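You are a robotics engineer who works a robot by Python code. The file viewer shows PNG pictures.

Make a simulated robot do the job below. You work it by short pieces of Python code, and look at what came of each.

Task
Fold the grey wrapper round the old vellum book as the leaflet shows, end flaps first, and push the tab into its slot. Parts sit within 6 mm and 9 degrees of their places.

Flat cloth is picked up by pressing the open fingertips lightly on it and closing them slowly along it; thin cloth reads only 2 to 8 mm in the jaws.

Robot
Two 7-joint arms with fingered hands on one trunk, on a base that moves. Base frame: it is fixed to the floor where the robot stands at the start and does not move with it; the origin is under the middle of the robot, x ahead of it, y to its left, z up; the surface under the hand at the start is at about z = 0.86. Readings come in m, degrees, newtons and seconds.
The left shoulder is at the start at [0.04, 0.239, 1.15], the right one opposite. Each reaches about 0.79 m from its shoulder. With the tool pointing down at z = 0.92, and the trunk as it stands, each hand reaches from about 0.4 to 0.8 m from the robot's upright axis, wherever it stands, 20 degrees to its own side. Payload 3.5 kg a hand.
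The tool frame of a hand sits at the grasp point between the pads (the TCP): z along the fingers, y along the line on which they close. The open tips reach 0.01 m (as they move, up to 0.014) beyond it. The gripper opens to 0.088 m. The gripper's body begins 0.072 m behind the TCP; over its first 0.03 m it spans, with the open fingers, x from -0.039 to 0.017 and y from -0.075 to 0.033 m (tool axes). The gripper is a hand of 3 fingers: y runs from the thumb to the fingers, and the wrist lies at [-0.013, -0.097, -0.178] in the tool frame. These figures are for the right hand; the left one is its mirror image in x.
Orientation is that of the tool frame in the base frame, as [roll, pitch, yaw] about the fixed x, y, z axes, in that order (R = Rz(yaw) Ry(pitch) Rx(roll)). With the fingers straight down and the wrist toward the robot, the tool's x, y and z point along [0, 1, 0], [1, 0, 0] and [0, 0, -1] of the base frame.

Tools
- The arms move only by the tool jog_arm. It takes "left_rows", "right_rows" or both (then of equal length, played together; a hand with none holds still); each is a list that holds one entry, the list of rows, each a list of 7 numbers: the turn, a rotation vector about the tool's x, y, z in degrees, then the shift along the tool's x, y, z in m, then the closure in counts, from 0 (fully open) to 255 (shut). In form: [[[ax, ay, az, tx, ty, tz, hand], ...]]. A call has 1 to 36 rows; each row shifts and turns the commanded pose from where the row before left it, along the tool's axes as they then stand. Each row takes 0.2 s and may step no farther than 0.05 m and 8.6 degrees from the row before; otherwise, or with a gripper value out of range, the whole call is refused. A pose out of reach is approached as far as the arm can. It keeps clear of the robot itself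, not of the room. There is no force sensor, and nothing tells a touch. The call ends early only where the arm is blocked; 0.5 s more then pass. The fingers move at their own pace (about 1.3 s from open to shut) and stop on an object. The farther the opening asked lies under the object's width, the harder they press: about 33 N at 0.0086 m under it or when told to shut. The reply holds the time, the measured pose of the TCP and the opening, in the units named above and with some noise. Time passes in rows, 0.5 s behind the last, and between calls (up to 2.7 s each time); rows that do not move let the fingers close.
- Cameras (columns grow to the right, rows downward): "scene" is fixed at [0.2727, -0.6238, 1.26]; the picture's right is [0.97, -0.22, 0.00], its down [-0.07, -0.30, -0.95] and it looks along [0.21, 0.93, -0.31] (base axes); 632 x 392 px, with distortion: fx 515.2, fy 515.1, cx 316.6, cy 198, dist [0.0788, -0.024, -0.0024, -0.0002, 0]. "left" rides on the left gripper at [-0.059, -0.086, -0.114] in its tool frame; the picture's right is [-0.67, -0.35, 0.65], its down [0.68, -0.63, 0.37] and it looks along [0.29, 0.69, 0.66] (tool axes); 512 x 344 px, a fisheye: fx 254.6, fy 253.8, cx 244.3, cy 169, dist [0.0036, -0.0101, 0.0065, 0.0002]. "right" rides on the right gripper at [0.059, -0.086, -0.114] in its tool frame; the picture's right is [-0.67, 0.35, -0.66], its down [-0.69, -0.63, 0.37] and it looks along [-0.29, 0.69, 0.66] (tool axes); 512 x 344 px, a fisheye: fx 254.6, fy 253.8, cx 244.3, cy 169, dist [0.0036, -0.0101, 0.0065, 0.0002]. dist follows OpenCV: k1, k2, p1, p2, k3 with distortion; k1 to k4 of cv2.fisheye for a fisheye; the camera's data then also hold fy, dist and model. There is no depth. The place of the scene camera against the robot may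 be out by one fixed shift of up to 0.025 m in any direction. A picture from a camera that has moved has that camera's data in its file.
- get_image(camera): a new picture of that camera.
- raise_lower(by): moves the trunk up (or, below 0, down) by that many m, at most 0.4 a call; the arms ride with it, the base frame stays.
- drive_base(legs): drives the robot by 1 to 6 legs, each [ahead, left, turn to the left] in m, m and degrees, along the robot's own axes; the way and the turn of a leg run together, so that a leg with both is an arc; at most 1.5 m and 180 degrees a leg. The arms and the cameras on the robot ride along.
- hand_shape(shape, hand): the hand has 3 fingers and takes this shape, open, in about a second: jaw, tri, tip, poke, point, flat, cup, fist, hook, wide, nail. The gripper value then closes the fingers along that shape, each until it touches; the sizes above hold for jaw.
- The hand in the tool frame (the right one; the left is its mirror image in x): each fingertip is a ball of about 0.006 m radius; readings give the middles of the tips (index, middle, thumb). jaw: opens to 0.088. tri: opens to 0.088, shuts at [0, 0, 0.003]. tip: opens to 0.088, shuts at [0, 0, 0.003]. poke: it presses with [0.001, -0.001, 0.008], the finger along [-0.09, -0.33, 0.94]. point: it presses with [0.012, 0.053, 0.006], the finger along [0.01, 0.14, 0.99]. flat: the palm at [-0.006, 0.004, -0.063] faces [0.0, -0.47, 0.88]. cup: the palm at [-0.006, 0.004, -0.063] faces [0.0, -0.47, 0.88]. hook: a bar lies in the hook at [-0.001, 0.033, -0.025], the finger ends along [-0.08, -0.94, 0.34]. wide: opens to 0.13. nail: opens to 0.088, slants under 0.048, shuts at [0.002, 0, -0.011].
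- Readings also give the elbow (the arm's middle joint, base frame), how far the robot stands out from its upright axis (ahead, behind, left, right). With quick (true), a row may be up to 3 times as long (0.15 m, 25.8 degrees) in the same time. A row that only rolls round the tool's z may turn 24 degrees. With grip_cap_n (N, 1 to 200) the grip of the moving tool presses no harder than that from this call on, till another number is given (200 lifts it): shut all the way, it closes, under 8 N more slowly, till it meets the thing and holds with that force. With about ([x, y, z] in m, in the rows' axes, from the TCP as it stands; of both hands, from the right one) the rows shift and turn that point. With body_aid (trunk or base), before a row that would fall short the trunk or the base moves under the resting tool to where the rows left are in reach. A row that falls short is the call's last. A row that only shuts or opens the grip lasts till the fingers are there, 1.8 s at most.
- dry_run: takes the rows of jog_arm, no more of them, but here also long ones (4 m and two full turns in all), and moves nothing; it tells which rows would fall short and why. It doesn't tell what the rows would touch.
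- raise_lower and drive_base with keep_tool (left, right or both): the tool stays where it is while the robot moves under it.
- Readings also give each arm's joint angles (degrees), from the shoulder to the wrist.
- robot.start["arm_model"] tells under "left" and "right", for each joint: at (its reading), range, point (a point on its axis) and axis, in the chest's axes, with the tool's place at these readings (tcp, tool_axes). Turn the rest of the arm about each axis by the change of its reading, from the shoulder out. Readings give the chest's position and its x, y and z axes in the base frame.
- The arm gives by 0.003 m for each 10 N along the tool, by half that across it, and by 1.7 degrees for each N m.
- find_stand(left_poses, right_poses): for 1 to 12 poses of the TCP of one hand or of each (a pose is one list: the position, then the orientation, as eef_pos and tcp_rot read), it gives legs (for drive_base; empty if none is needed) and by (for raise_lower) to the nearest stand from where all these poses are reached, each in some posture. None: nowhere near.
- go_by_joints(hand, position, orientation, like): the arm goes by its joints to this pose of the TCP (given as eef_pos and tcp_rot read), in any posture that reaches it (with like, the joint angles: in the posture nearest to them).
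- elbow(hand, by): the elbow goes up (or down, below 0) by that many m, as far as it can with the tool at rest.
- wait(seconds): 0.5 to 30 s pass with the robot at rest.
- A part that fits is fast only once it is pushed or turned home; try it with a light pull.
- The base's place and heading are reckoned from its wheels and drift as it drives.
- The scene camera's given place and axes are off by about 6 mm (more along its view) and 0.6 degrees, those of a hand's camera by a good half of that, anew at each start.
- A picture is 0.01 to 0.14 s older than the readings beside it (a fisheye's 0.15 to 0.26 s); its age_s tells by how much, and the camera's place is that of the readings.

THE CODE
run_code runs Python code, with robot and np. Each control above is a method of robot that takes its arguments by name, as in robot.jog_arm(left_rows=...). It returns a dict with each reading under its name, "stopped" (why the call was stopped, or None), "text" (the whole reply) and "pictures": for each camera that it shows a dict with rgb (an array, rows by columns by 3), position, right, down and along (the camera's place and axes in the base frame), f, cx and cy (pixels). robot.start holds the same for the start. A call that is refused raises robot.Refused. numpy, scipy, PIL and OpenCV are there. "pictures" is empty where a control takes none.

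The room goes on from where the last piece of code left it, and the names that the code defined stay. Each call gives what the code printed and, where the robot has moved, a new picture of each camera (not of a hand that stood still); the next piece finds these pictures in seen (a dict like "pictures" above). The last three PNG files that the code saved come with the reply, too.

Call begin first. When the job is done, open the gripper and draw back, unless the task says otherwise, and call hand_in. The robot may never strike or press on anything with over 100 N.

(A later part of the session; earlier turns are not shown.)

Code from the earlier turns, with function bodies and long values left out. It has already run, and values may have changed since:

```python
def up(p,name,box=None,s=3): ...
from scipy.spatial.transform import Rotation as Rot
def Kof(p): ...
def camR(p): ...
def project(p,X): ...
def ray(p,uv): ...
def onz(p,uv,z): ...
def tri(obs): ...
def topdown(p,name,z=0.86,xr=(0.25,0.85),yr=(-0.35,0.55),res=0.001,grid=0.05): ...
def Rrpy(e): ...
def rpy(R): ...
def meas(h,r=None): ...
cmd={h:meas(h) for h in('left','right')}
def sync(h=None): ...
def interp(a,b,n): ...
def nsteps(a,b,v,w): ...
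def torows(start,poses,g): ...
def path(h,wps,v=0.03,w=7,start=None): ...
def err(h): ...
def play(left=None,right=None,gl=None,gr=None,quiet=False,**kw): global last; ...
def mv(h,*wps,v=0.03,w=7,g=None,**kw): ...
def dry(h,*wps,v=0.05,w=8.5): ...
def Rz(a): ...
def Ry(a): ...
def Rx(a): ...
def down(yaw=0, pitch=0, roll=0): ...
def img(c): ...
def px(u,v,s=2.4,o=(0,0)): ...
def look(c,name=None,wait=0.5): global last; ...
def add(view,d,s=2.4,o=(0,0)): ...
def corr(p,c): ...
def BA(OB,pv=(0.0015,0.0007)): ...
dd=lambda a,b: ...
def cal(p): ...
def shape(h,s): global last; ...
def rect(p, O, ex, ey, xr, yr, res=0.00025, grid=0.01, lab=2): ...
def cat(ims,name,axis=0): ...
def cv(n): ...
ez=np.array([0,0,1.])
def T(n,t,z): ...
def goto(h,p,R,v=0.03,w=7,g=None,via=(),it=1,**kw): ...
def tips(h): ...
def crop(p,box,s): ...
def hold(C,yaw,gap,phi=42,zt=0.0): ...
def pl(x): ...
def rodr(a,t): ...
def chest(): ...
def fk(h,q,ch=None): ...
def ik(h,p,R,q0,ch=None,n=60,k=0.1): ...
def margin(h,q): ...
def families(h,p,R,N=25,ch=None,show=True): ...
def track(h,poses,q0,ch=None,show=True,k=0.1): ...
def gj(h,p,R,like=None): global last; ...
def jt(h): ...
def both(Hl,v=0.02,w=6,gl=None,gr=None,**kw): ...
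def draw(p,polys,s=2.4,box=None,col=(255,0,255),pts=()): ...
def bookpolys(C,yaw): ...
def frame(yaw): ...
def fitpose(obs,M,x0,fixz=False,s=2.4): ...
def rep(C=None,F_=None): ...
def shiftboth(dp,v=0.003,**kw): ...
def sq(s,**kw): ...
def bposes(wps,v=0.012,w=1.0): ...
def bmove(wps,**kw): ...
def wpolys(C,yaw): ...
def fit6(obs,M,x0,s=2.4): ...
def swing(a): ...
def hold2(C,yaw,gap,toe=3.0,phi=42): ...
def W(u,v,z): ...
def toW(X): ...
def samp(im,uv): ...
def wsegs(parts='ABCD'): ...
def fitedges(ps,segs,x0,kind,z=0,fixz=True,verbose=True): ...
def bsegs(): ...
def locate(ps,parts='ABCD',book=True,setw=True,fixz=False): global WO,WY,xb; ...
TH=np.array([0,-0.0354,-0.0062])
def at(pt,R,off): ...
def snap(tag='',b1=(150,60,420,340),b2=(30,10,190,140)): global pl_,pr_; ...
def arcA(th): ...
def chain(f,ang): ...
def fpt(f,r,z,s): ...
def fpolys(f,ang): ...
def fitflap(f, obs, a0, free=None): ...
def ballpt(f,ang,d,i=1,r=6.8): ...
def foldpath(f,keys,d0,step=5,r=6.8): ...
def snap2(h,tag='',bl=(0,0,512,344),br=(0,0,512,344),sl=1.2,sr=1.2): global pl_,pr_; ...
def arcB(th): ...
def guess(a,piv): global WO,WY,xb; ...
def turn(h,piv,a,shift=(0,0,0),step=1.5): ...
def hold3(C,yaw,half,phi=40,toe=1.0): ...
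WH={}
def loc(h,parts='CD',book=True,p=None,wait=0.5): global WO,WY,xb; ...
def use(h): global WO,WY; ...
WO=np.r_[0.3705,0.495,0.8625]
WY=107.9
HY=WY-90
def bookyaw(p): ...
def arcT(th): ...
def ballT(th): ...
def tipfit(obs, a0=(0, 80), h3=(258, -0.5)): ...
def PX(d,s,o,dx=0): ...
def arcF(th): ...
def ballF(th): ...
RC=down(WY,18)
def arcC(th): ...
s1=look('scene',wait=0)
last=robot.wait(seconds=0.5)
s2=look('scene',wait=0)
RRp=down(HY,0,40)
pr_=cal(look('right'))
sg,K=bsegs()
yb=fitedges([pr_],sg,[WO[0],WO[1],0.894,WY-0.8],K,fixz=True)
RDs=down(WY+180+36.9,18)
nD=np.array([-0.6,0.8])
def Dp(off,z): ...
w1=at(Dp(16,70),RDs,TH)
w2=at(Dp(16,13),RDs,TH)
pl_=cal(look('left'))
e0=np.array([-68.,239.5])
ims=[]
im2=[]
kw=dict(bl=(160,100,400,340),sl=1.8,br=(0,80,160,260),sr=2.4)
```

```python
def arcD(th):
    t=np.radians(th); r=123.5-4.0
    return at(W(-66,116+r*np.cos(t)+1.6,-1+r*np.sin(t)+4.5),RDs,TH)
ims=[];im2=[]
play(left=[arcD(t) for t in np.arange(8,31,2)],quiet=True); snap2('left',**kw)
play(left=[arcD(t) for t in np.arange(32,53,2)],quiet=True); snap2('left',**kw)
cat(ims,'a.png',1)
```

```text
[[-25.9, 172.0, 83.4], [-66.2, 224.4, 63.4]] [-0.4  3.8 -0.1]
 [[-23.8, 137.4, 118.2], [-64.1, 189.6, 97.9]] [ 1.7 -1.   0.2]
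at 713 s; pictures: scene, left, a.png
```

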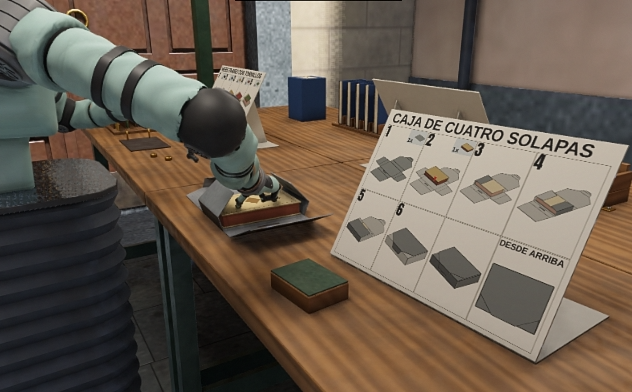

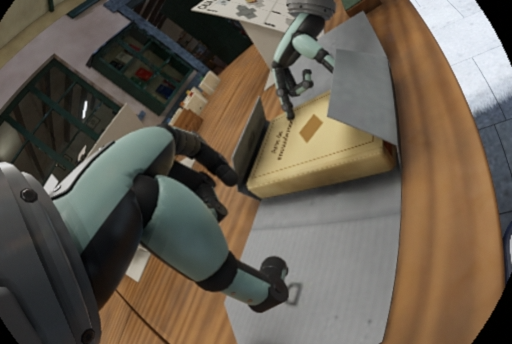

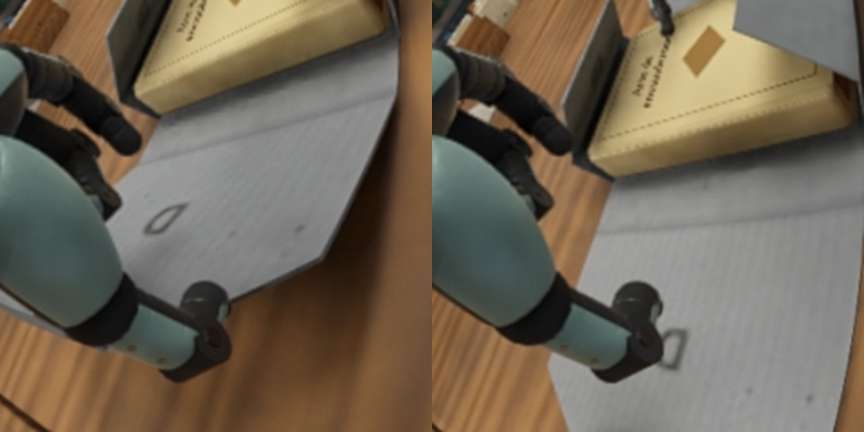

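```python
goto('left',*at(W(-110,290,70),RDs,TH),via=[at(W(-90,260,105),RDs,TH)])
pl_=cal(look('left')); pr_=cal(look('right',wait=0))
WH['left']=(W(2,3,0),WY); use('left')
draw(pl_,fpolys('D',(0,10,73,92))).save('a.png'); up(look('scene',wait=0),'b.png',(170,150,300,240),7)
```

```text
left t 717.8 [0.2091, 0.7156, 0.9363] [162.3, 0.2, 54.6] open 0.057 err [ 0.0013 -0.001  -0.0012] [ 0.   0.4 -0.3]
at 719 s; pictures: scene, left, a.png, b.png
```

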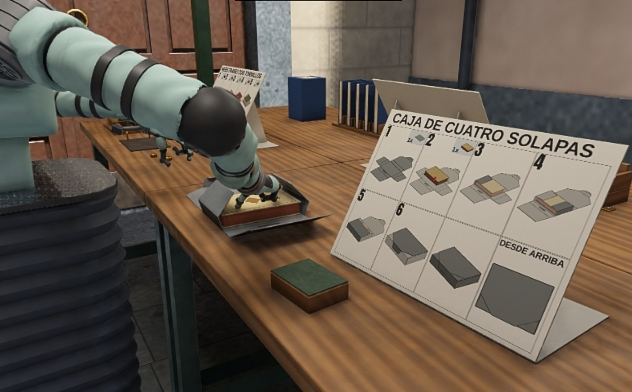

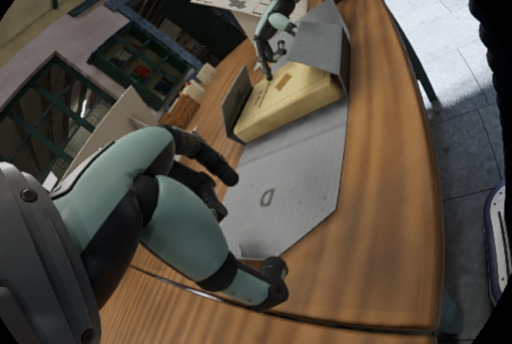

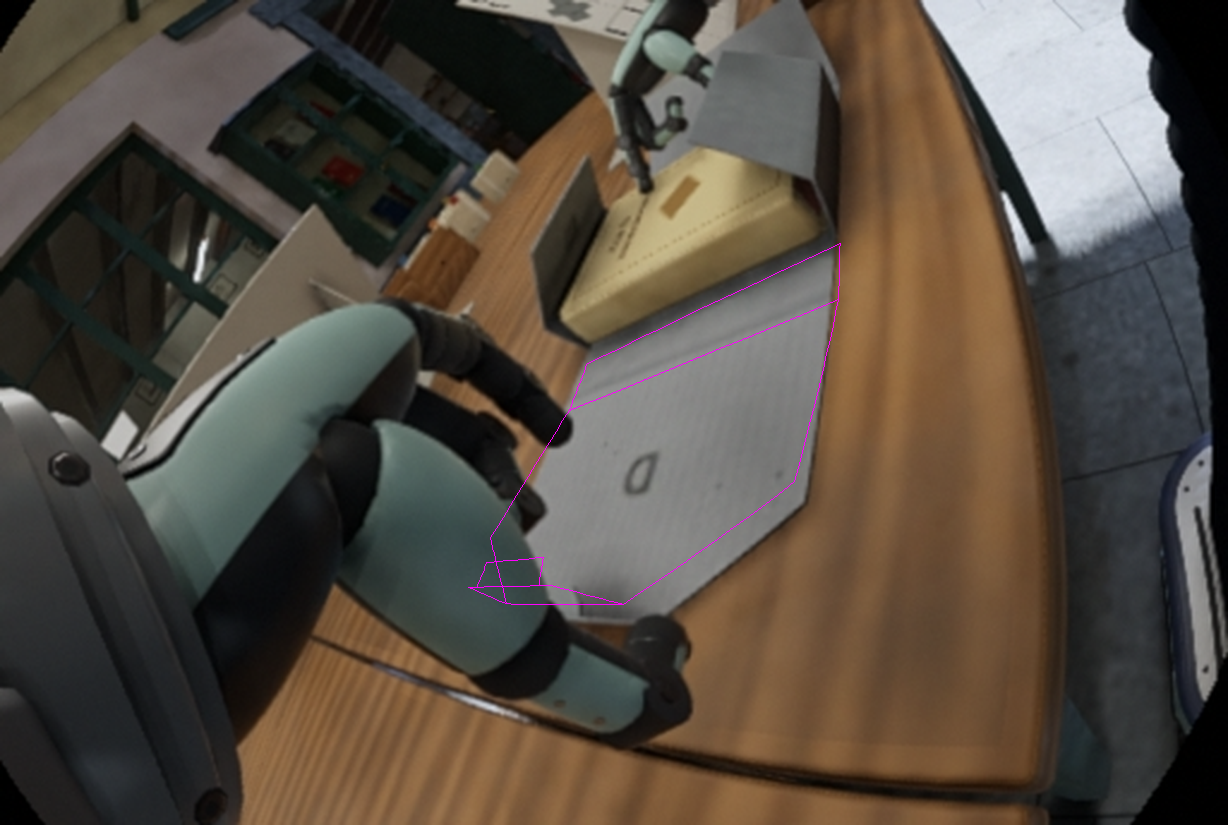

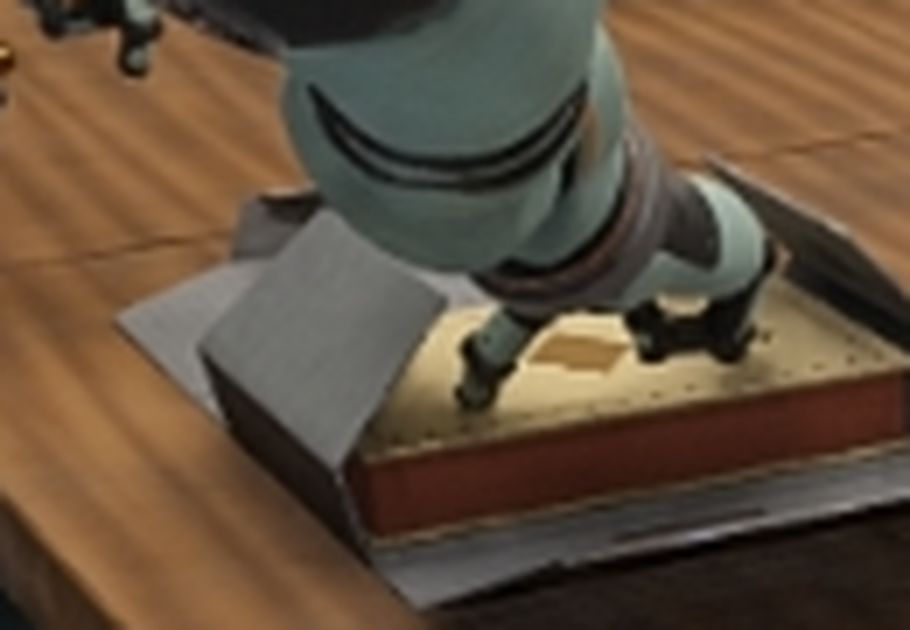

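```python
WH['left']=(W(-2,-3,0),WY); use('left')
goto('left',*at(Dp(16,13),RDs,TH),v=0.015,via=[at(Dp(20,50),RDs,TH)])
pl_=cal(look('left')); rect(pl_,W(0,0,-1),frame(WY)[:,0],frame(WY)[:,1],(-0.13,0.05),(0.06,0.27),res=0.0002,grid=0.005).save('a.png')
```

```text
left t 723.0 [0.2506, 0.6903, 0.881] [161.6, 0.2, 55.0] open 0.057 err [ 0.0004 -0.0004  0.0005] [-0.4 -0.2  0.1]
at 724 s; pictures: scene, left, a.png
```

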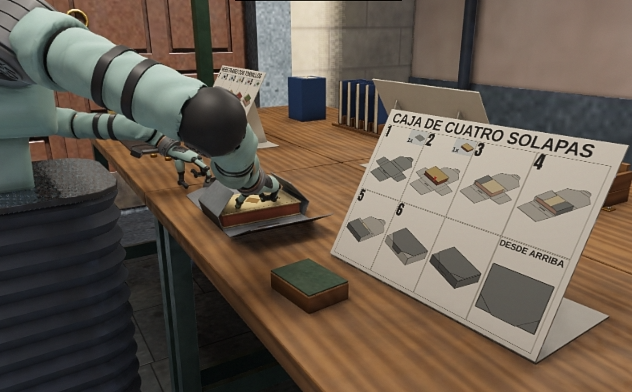

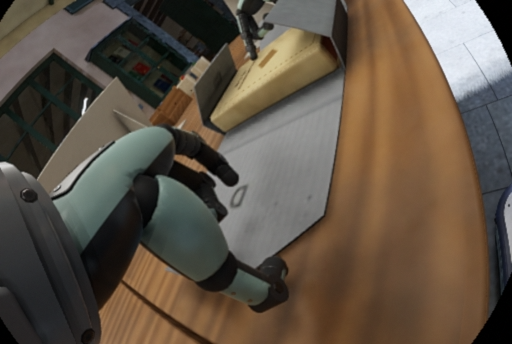

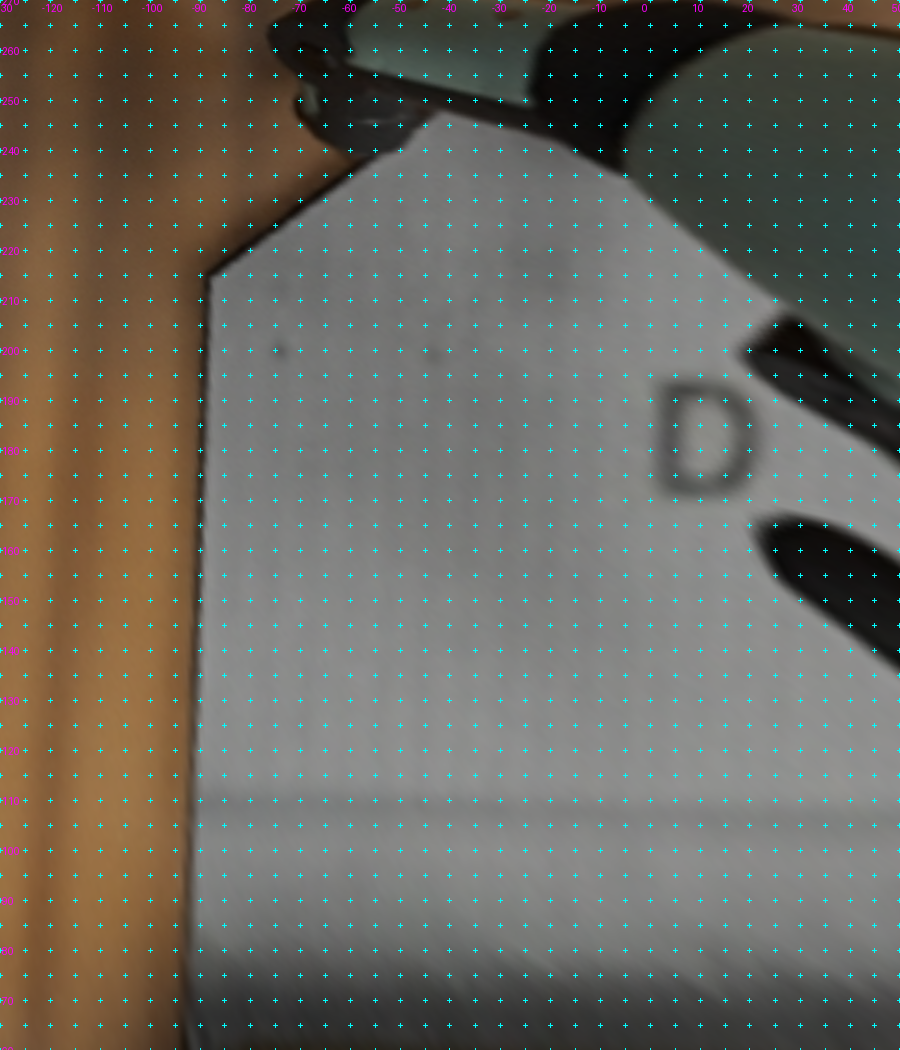

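```python
from PIL import Image
ps_=look('scene',wait=0); pl_=cal(look('left',wait=0)); pr_=cal(look('right',wait=0))
Image.fromarray(np.asarray(ps_['rgb'])).resize((1264,784),Image.LANCZOS).save('s.png')
Image.fromarray(np.asarray(pl_['rgb'])).resize((1280,860),Image.LANCZOS).save('l.png')
Image.fromarray(np.asarray(pr_['rgb'])).resize((1280,860),Image.LANCZOS).save('r.png')
print(toW(tips('left')),toW(tips('right')))
```

```text
[[-37.1 199.2  33.7]
 [-60.1 239.6  53.7]
 [-77.3 251.4  13.2]] [[ 38.3 -36.1  36. ]
 [ -7.3 -69.2  63.4]
 [-51.1 -36.5  37.4]]
at 726 s; pictures: s.png, l.png, r.png
```

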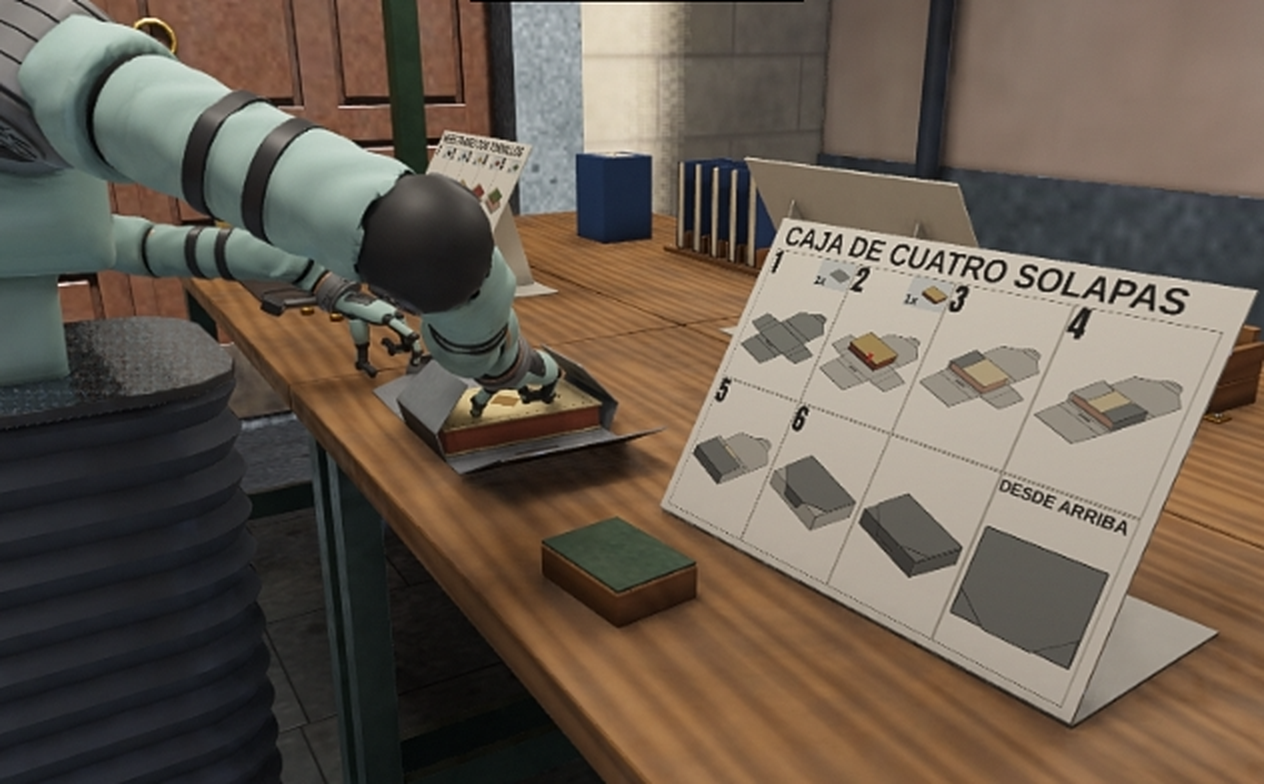

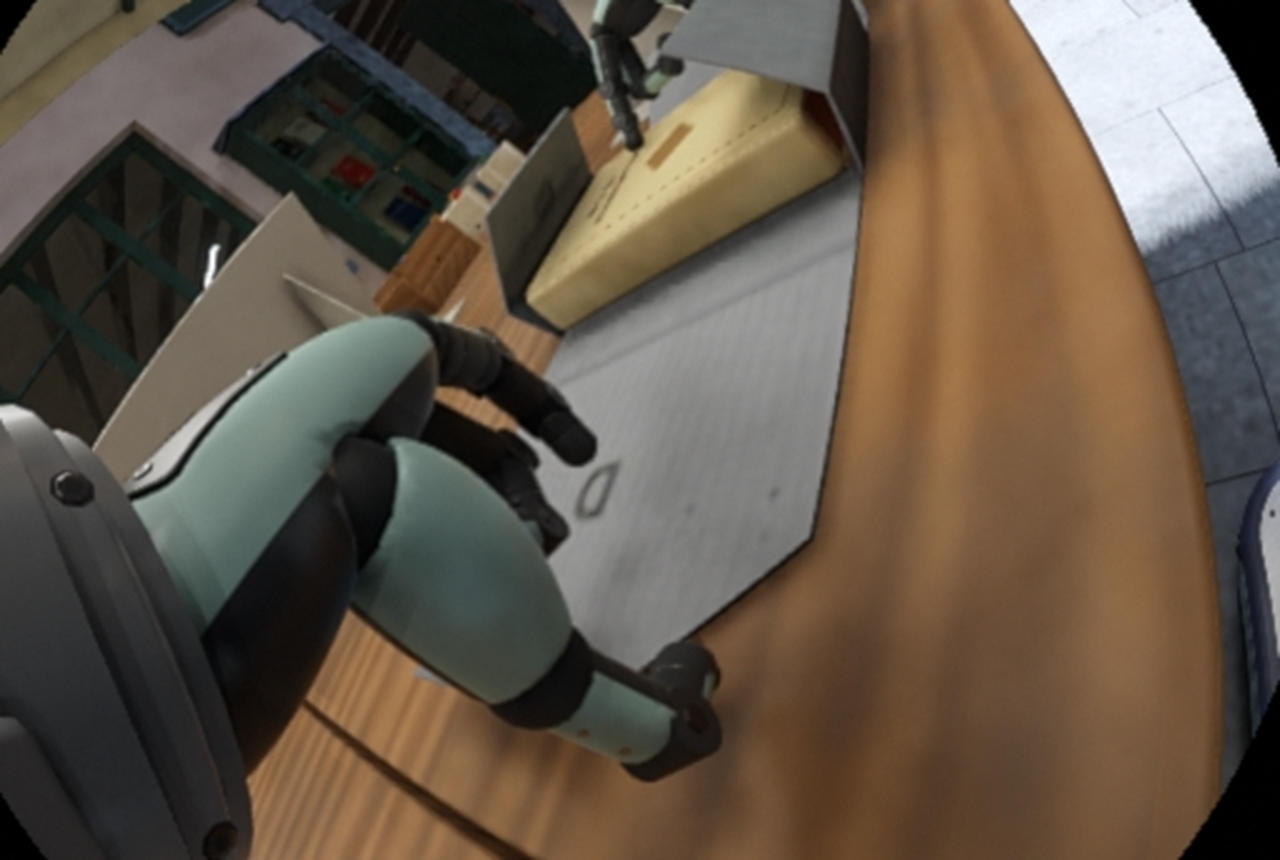

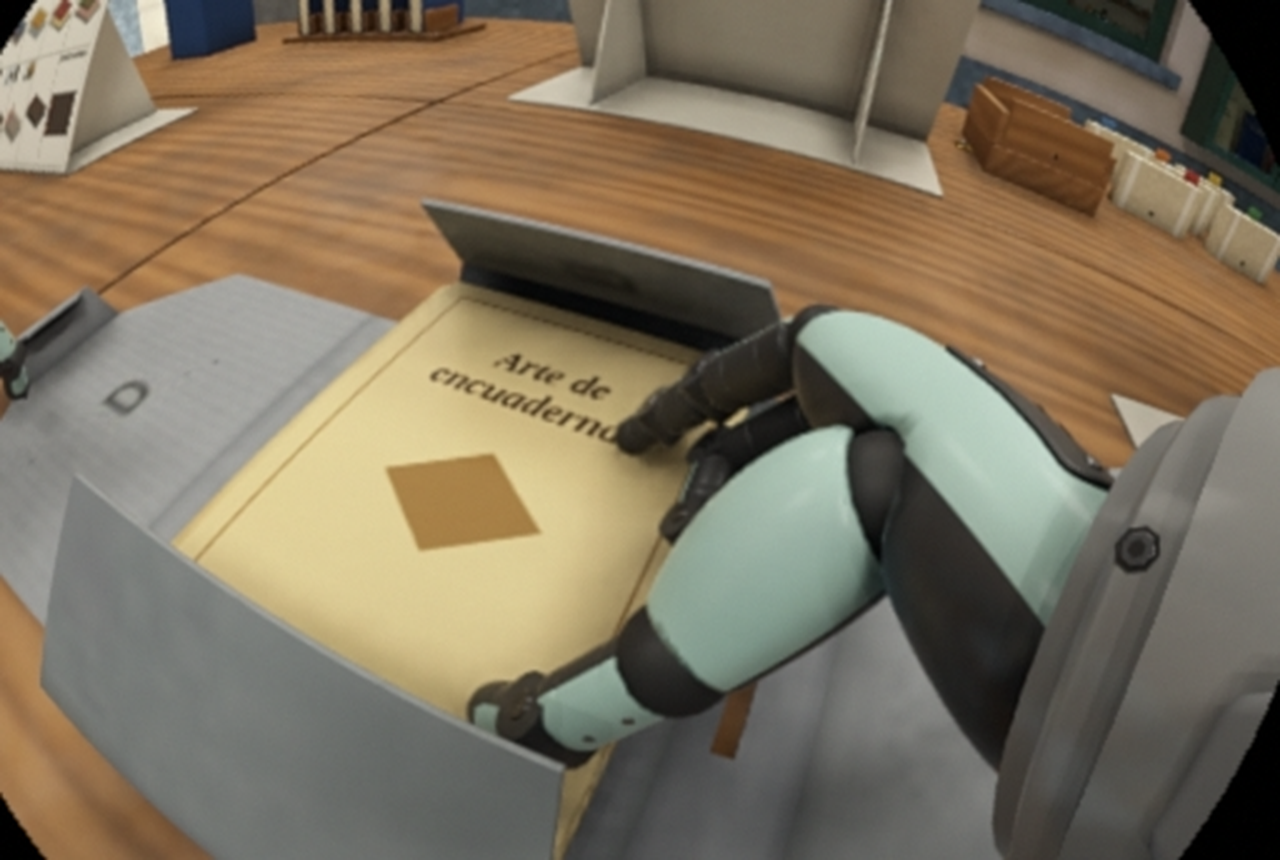

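```python
use('left')
F=frame(WY)
I=rect(pl_,W(0,0,-1),F[:,0],F[:,1],(-0.13,0.13),(0.04,0.29),res=0.00025)
I.save('a.png')
x=fitedges([pl_],wsegs('D'),[WO[0],WO[1],0.8615,WY],'grey',fixz=True)
print(toW(x[:3]),x[3]-WY)
use('right'); F=frame(WY)
I=rect(pr_,W(0,0,31.5),F[:,0],F[:,1],(-0.11,0.11),(-0.09,0.09),res=0.00025); I.save('b.png')
sg,K=bsegs(); y=fitedges([pr_],sg,[WO[0],WO[1],0.894,WY],K,fixz=True); print(toW(y[:3]),y[3]-WY)
use('left')
```

```text
too few
[ 17.1 506.8  -1. ] -1.594092351676494
fit [  0.3747   0.4961   0.894  105.8578] n 82 med px 0.29
[ 4.8  4.1 31.5] -2.3243911859460695
at 726 s; pictures: a.png, b.png
```

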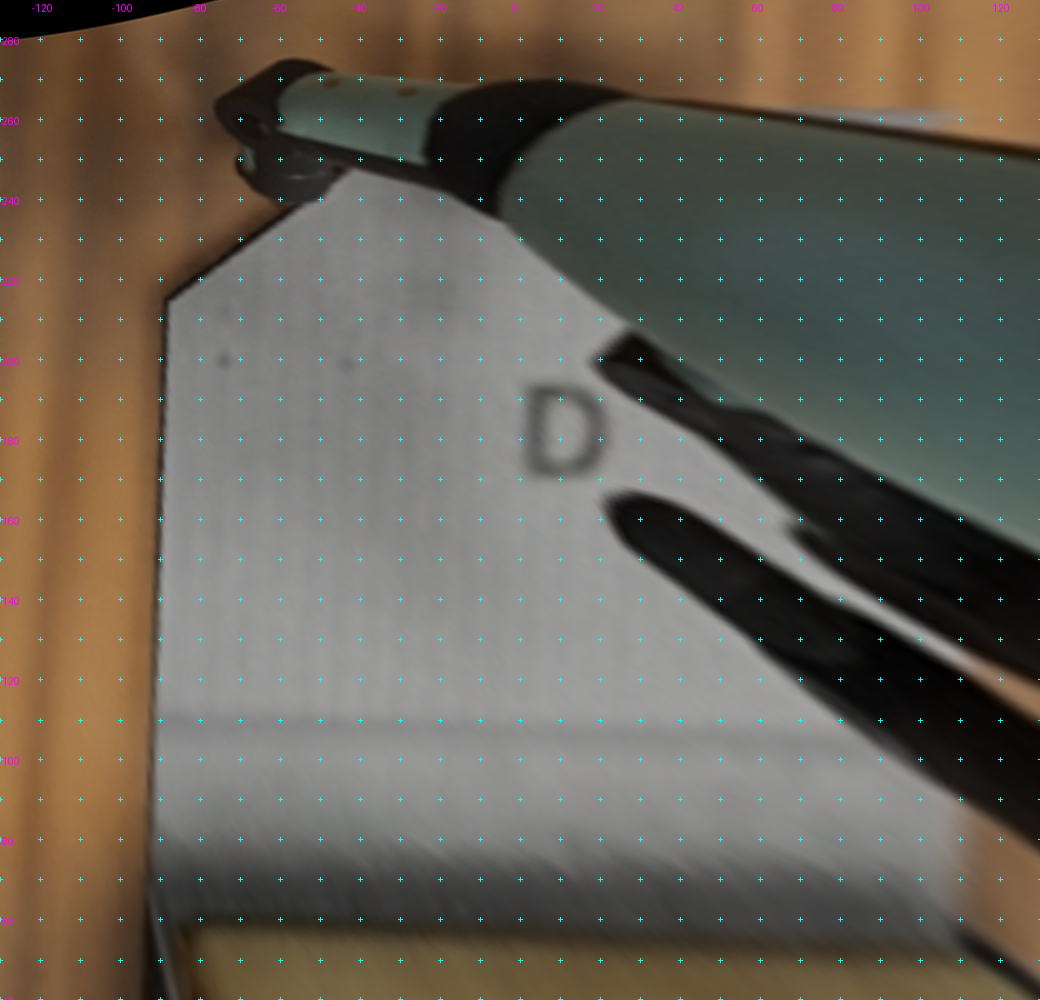

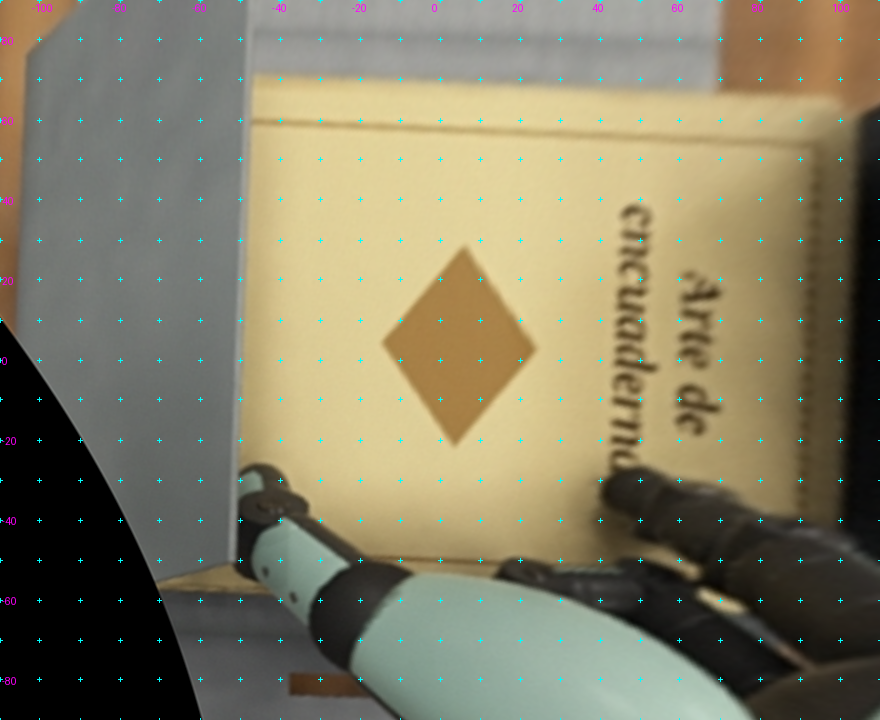

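```python
use('left')
e0=np.array([-68,229.5]); nD=np.array([-0.585,0.811])
axD=Rz(WY-90-1.45)[:,0]; HD=W(-68,109.4,-1.5)
def rigD(th,off=1.5,z=4.3,k=1.0):
    Q=Rot.from_rotvec(axD*np.radians(th)).as_matrix(); Qk=Rot.from_rotvec(axD*np.radians(th*k)).as_matrix()
    return at(HD+Q@(Dp(off,z)-HD),Qk@RDs,TH)
for k in (1.0,0.6):
    wp=[at(Dp(14,2),RDs,TH)]+[rigD(t,k=k) for t in range(0,66,5)]
    print(k,dry('left',*wp))
    p,R=wp[-1]; print('wrist',toW(p+R@np.array([.013,-.097,-.178])),'cam',toW(p+R@np.array([-.059,-.086,-.114])),'idx',toW(p+R@np.array(last['left_fingertips'][0])))
p,R=meas('right'); print('right wrist',toW(p+R@np.array([-.013,-.097,-.178])),'cam',toW(p+R@np.array([.059,-.086,-.114])))
print(last['left_joint angles'],last['left_elbow'])
```

```text
1.0 every row is in reach
left fingertips at the last pose, as now bent (base frame): [[0.309, 0.595, 0.936], [0.288, 0.587, 0.981], [0.259, 0.622, 0.974]]
wrist [-132.1   66.6  258.5] cam [-169.2   90.7  172.3] idx [-30.1 114.   72.4]
0.6 every row is in reach
left fingertips at the last pose, as now bent (base frame): [[0.313, 0.583, 0.957], [0.286, 0.594, 0.999], [0.258, 0.622, 0.974]]
wrist [-130.3  140.5  283.2] cam [-168.4  124.4  195.5] idx [-30.4 101.3  94. ]
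right wrist [-102.5 -162.   165.2] cam [-91.1 -65.8 162.7]
[12.7, 47.7, -33.2, 110.8, 75.0, -42.5, -12.5] [-0.1361, 0.8705, 1.0424]
at 728 s; pictures: scene, right
```

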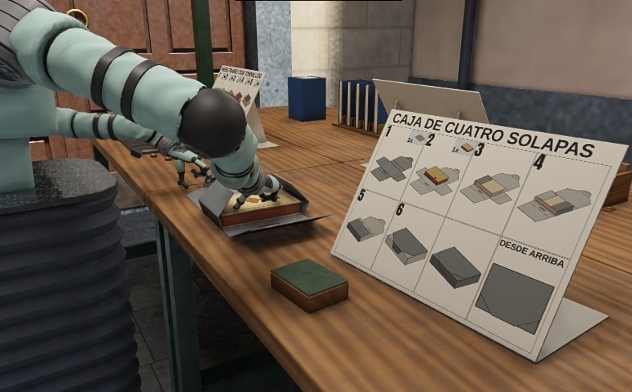

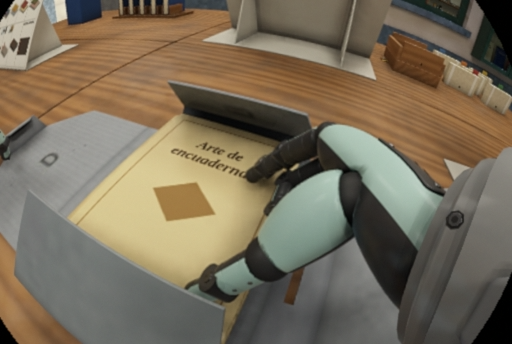

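```python
ims=[];im2=[]
goto('left',*at(Dp(14,10),RDs,TH),v=0.015)
mv('left',at(Dp(14,1.8),RDs,TH),v=0.004); snap2('left','down',sl=1.2,sr=1.2)
mv('left',at(Dp(0,1.8),RDs,TH),v=0.003); snap2('left','in',sl=1.2,sr=1.2)
mv('left',*[rigD(t,off=0.5,z=3.5) for t in (1,2,4,6,8,10,12)],v=0.004); snap2('left','up',sl=1.2,sr=1.2)
cat(ims,'a.png',1); cat(im2,'b.png',1)
```

```text
left t 731.0 [0.254, 0.6806, 0.8776] [162.2, 0.4, 54.5] open 0.057 err [-0.0011  0.0003  0.0001] [-0.2  0.4 -0.4]
left t 732.1 [0.2556, 0.6806, 0.8709] [162.4, 0.3, 54.5] open 0.0569 err [0.0005 0.0003 0.0016] [-0.   0.5 -0.4]
down [[-35.3, 187.9, 23.5], [-75.8, 241.3, 5.1]] [0.6 0.1 1.6]
left t 733.7 [0.2644, 0.6735, 0.8717] [162.9, 0.2, 54.7] open 0.0579 err [-0.002   0.0015  0.0024] [ 0.4  0.9 -0.2]
in [[-28.9, 178.4, 24.0], [-70.9, 233.8, 3.6]] [-1.4  2.   2.4]
left t 735.8 [0.2649, 0.6722, 0.89] [171.6, -7.6, 54.5] open 0.0567 err [-0.0023  0.0039 -0.0001] [0.2 0.  0.3]
up [[-28.9, 174.6, 37.4], [-69.2, 230.6, 28.8]] [-1.   4.4 -0.1]
at 736 s; pictures: scene, right, left, a.png, b.png
```

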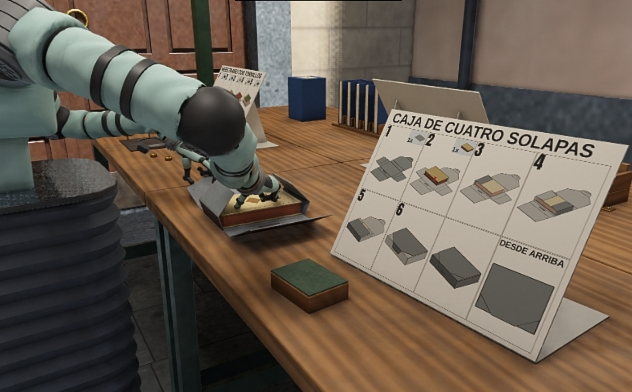

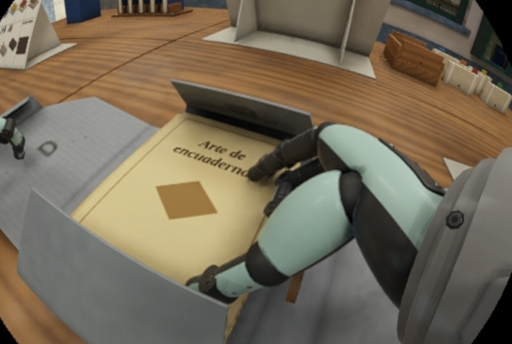

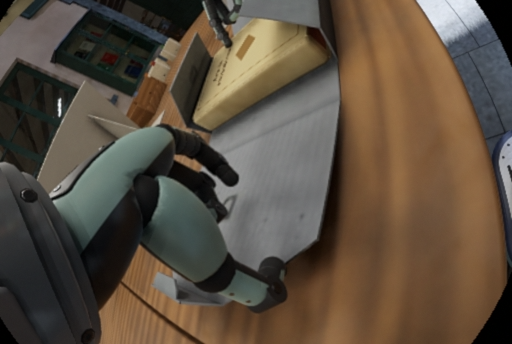

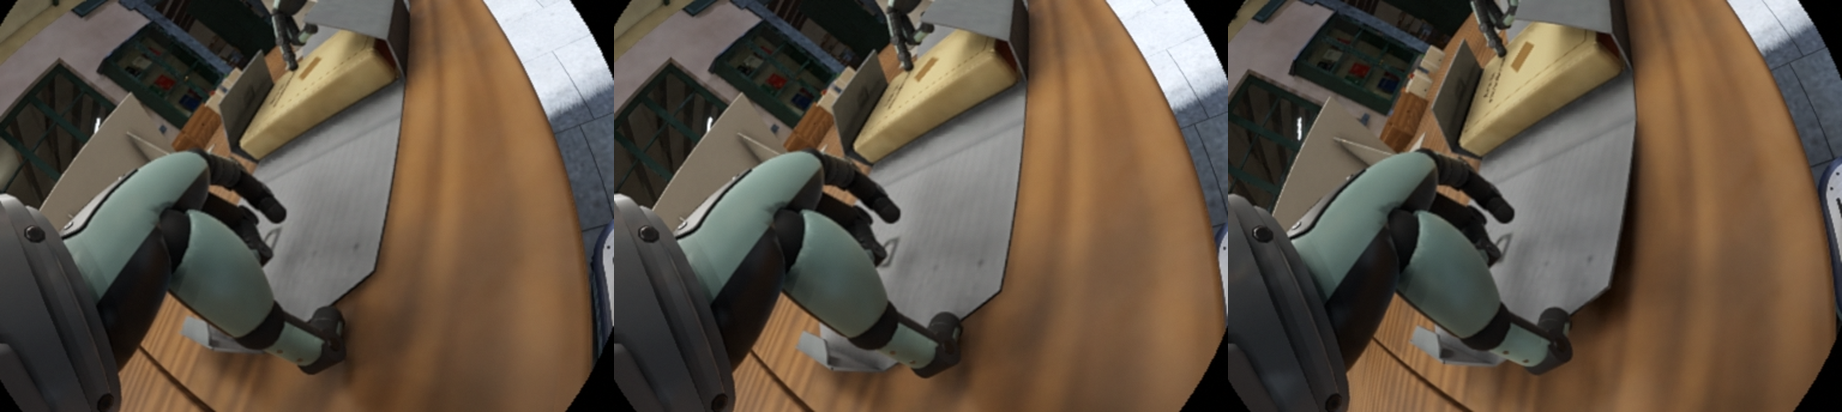

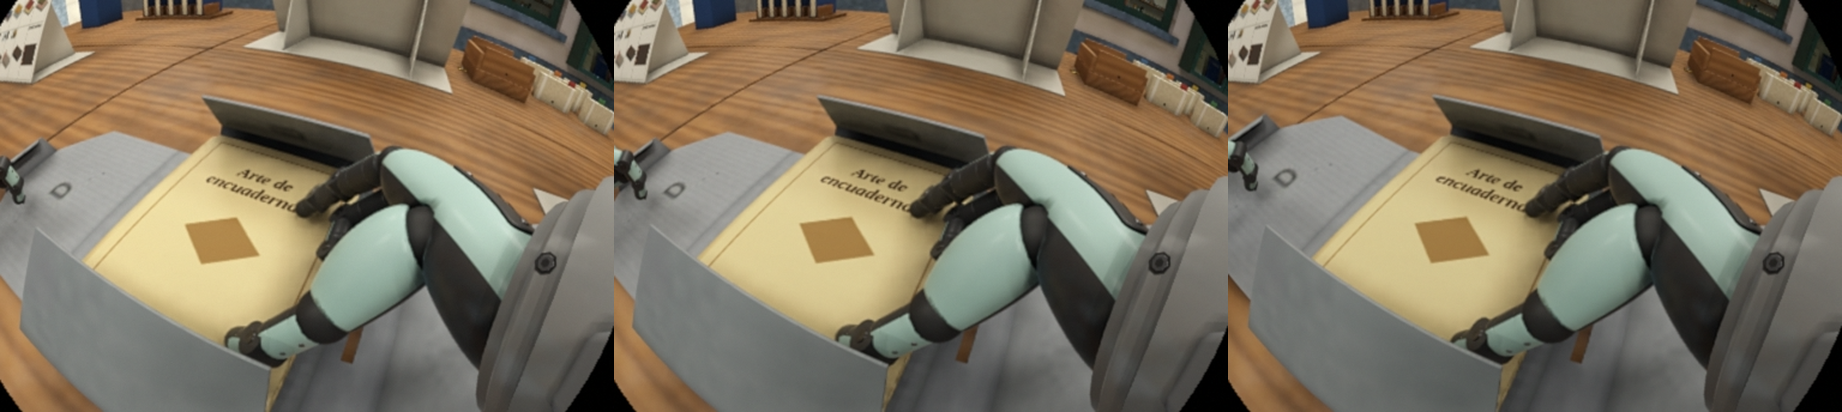

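```python
ims=[];im2=[]
mv('left',*[rigD(t,off=1.5,z=3.5) for t in range(14,27,2)],v=0.006); snap2('left','26')
mv('left',*[rigD(t,off=1.5,z=3.5) for t in range(28,41,2)],v=0.006); snap2('left','40')
cat(ims,'a.png',1); cat(im2,'b.png',1)
```

```text
left t 739.9 [0.2703, 0.6586, 0.9121] [-177.0, -15.7, 52.0] open 0.0572 err [ 0.0012 -0.001   0.0012] [-0.   0.1  0.1]
26 [[-28.1, 158.4, 52.8], [-68.1, 214.4, 57.7]] [ 0.8 -1.3  1.2]
left t 741.9 [0.2735, 0.6438, 0.929] [-164.4, -23.3, 47.7] open 0.0572 err [ 0.0003 -0.0019  0.0003] [0.  0.3 0.1]
40 [[-29.6, 143.4, 62.7], [-69.6, 196.6, 81.0]] [-0.3 -1.9  0.3]
at 742 s; pictures: scene, left, a.png, b.png
```

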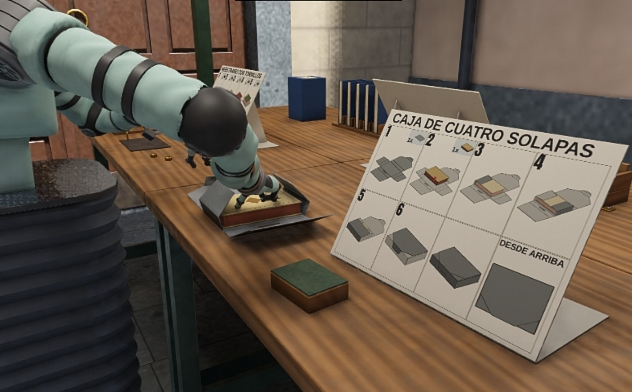

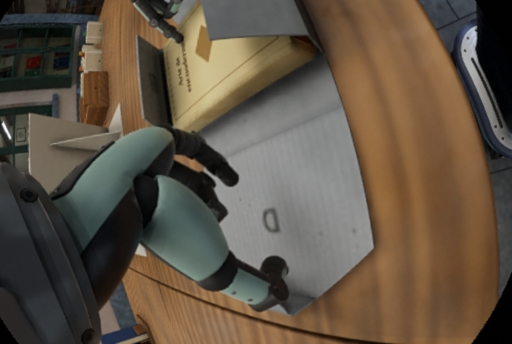

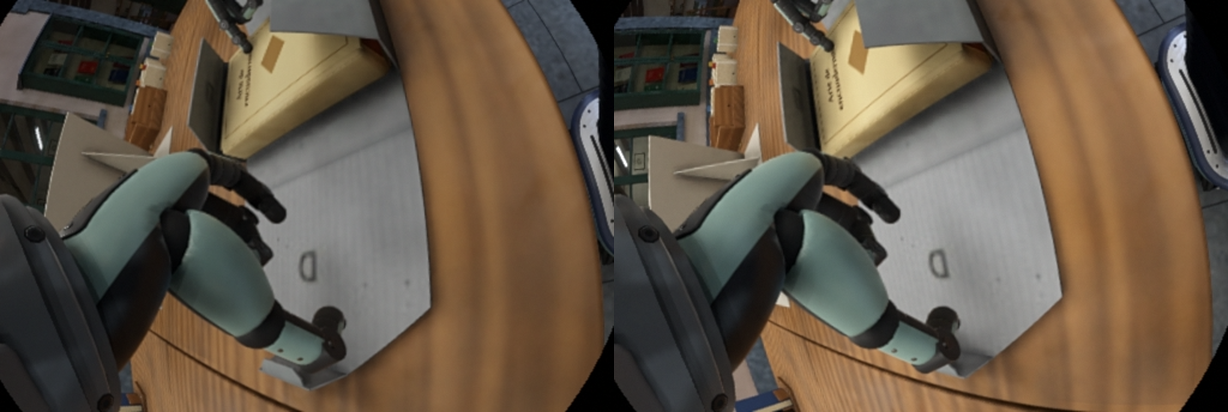

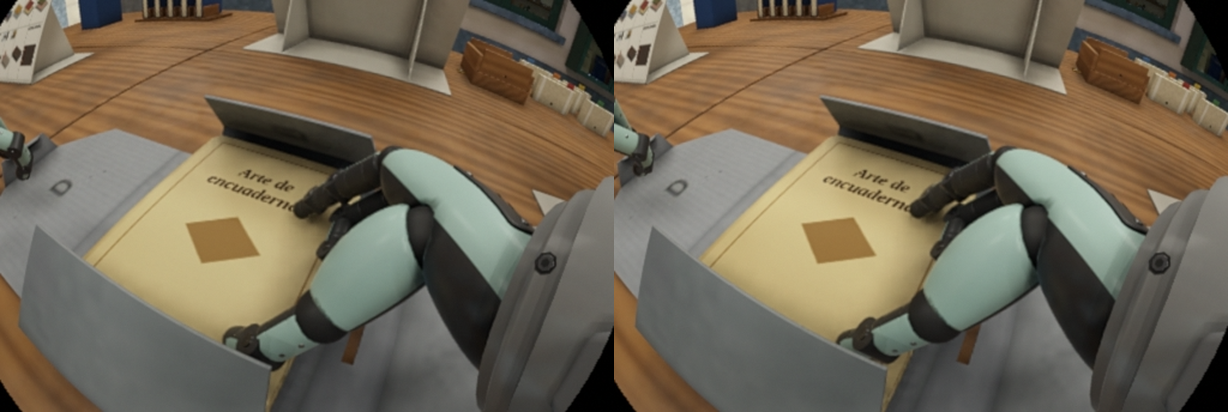

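```python
use('left'); sync()
p,R=meas('left'); print(toW(p))
mv('left',(p+ez*0.05,R),(W(-20,235,150),down(HY,-10,0)),v=0.03,w=8)
shape('left','tip')
p,R=meas('right')
mv('right',(p+ez*0.07,R),(W(0,20,160),down(HY,-15,10)),v=0.03,w=8)
pl_=cal(look('left')); pr_=cal(look('right',wait=0))
cat([crop(pl_,(0,0,512,344),1.8),crop(pr_,(0,0,512,344),1.8)],'a.png',1)
```

```text
[-48.6 172.   66.5]
left t 746.5 [0.2819, 0.7141, 1.0116] [-170.2, -0.1, 107.6] open 0.0572 err [ 0.0006  0.0016 -0.0009] [ 0.2 -0.2 -0.1]
left tip 0.0764 [[0.0004, 0.0495, 0.0021], [0.0065, -0.0034, -0.0384], [-0.0009, -0.0485, 0.0007]]
right t 749.6 [0.3677, 0.5148, 1.0185] [-164.2, -9.4, 107.5] open 0.0819 err [ 0.0011  0.0007 -0.004 ] [-0.8  0.6 -0.1]
at 750 s; pictures: scene, right, left, a.png
```

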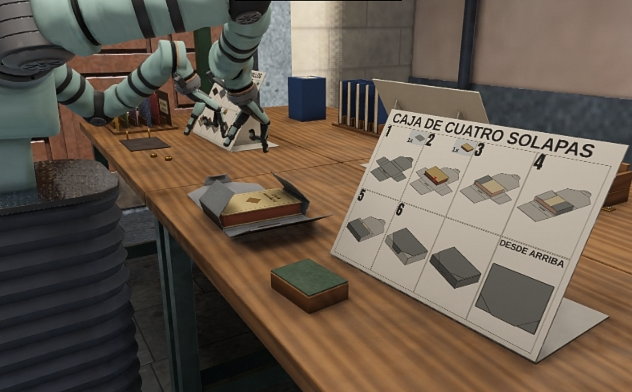

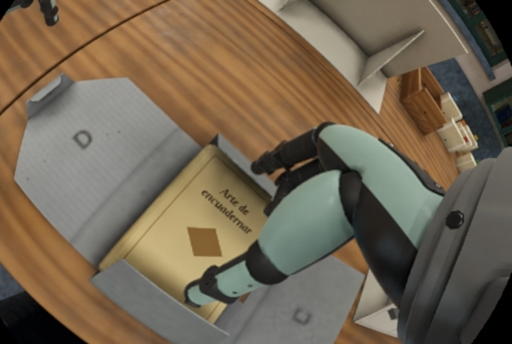

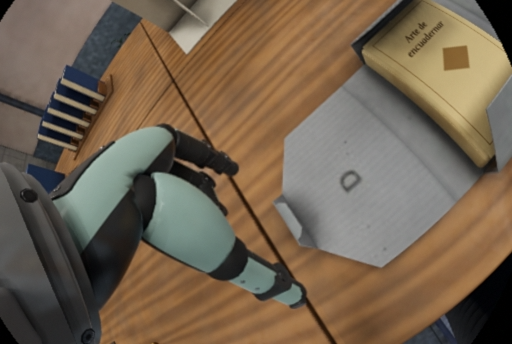

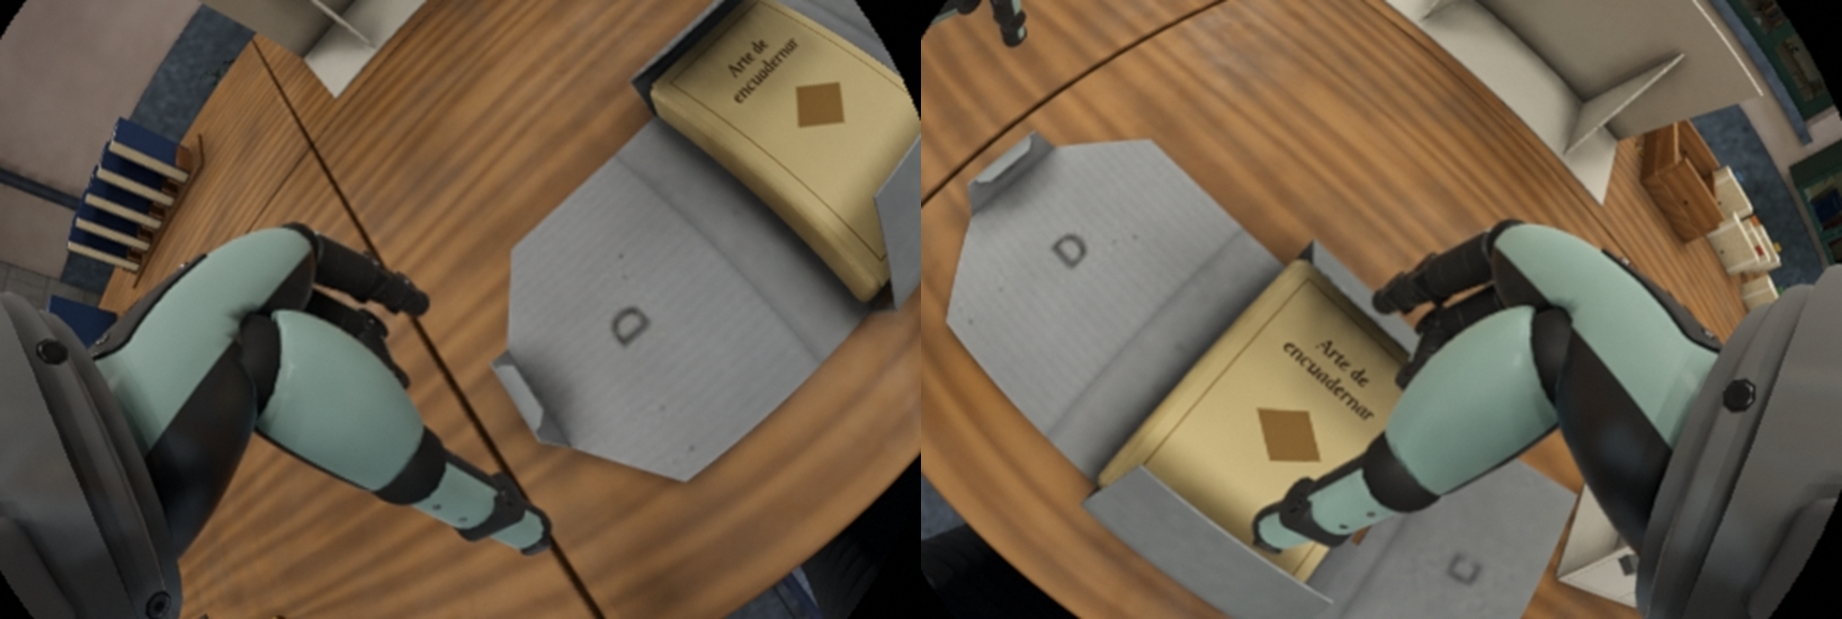

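```python
old={h:(WH[h][0].copy(),WH[h][1]) for h in WH}
for h,p in (('left',pl_),('right',pr_)):
    use(h); WO=W(4,-3,0); WY=WY-1.8
    loc(h,'D',p=p)
    print(h,WH[h],((WH[h][0]-old[h][0])@frame(old[h][1])*1000).round(1),WH[h][1]-old[h][1])
    sg,K=bsegs(); yb=fitedges([p],sg,[WO[0],WO[1],0.894,WY],K,fixz=True)
    I=draw(p,wpolys(W(0,0,-0.5),WY)+bookpolys(yb[:3],yb[3]),s=2.4); I.save(h[0]+'.png')
```

```text
fit [  0.3754   0.4965   0.8622 105.6758] n 138 med px 0.7
book rel [ 0.8 -0.6 31.8] -0.69
left (array([0.37542404, 0.49645264, 0.8625    ]), np.float64(105.67576259566769)) [3.  0.5 0. ] -2.276826168498417
fit [  0.3763   0.4961   0.894  105.0311] n 100 med px 0.15
fit [  0.3739   0.497    0.8622 105.5733] n 140 med px 0.69
book rel [ 1.2 -3.3 31.8] -0.36
right (array([0.37390434, 0.49701555, 0.8625    ]), np.float64(105.57326845505683)) [4.2 5.2 0. ] -2.608924286837393
fit [  0.3759   0.4942   0.894  105.1976] n 88 med px 0.22
at 750 s; pictures: l.png, r.png
```

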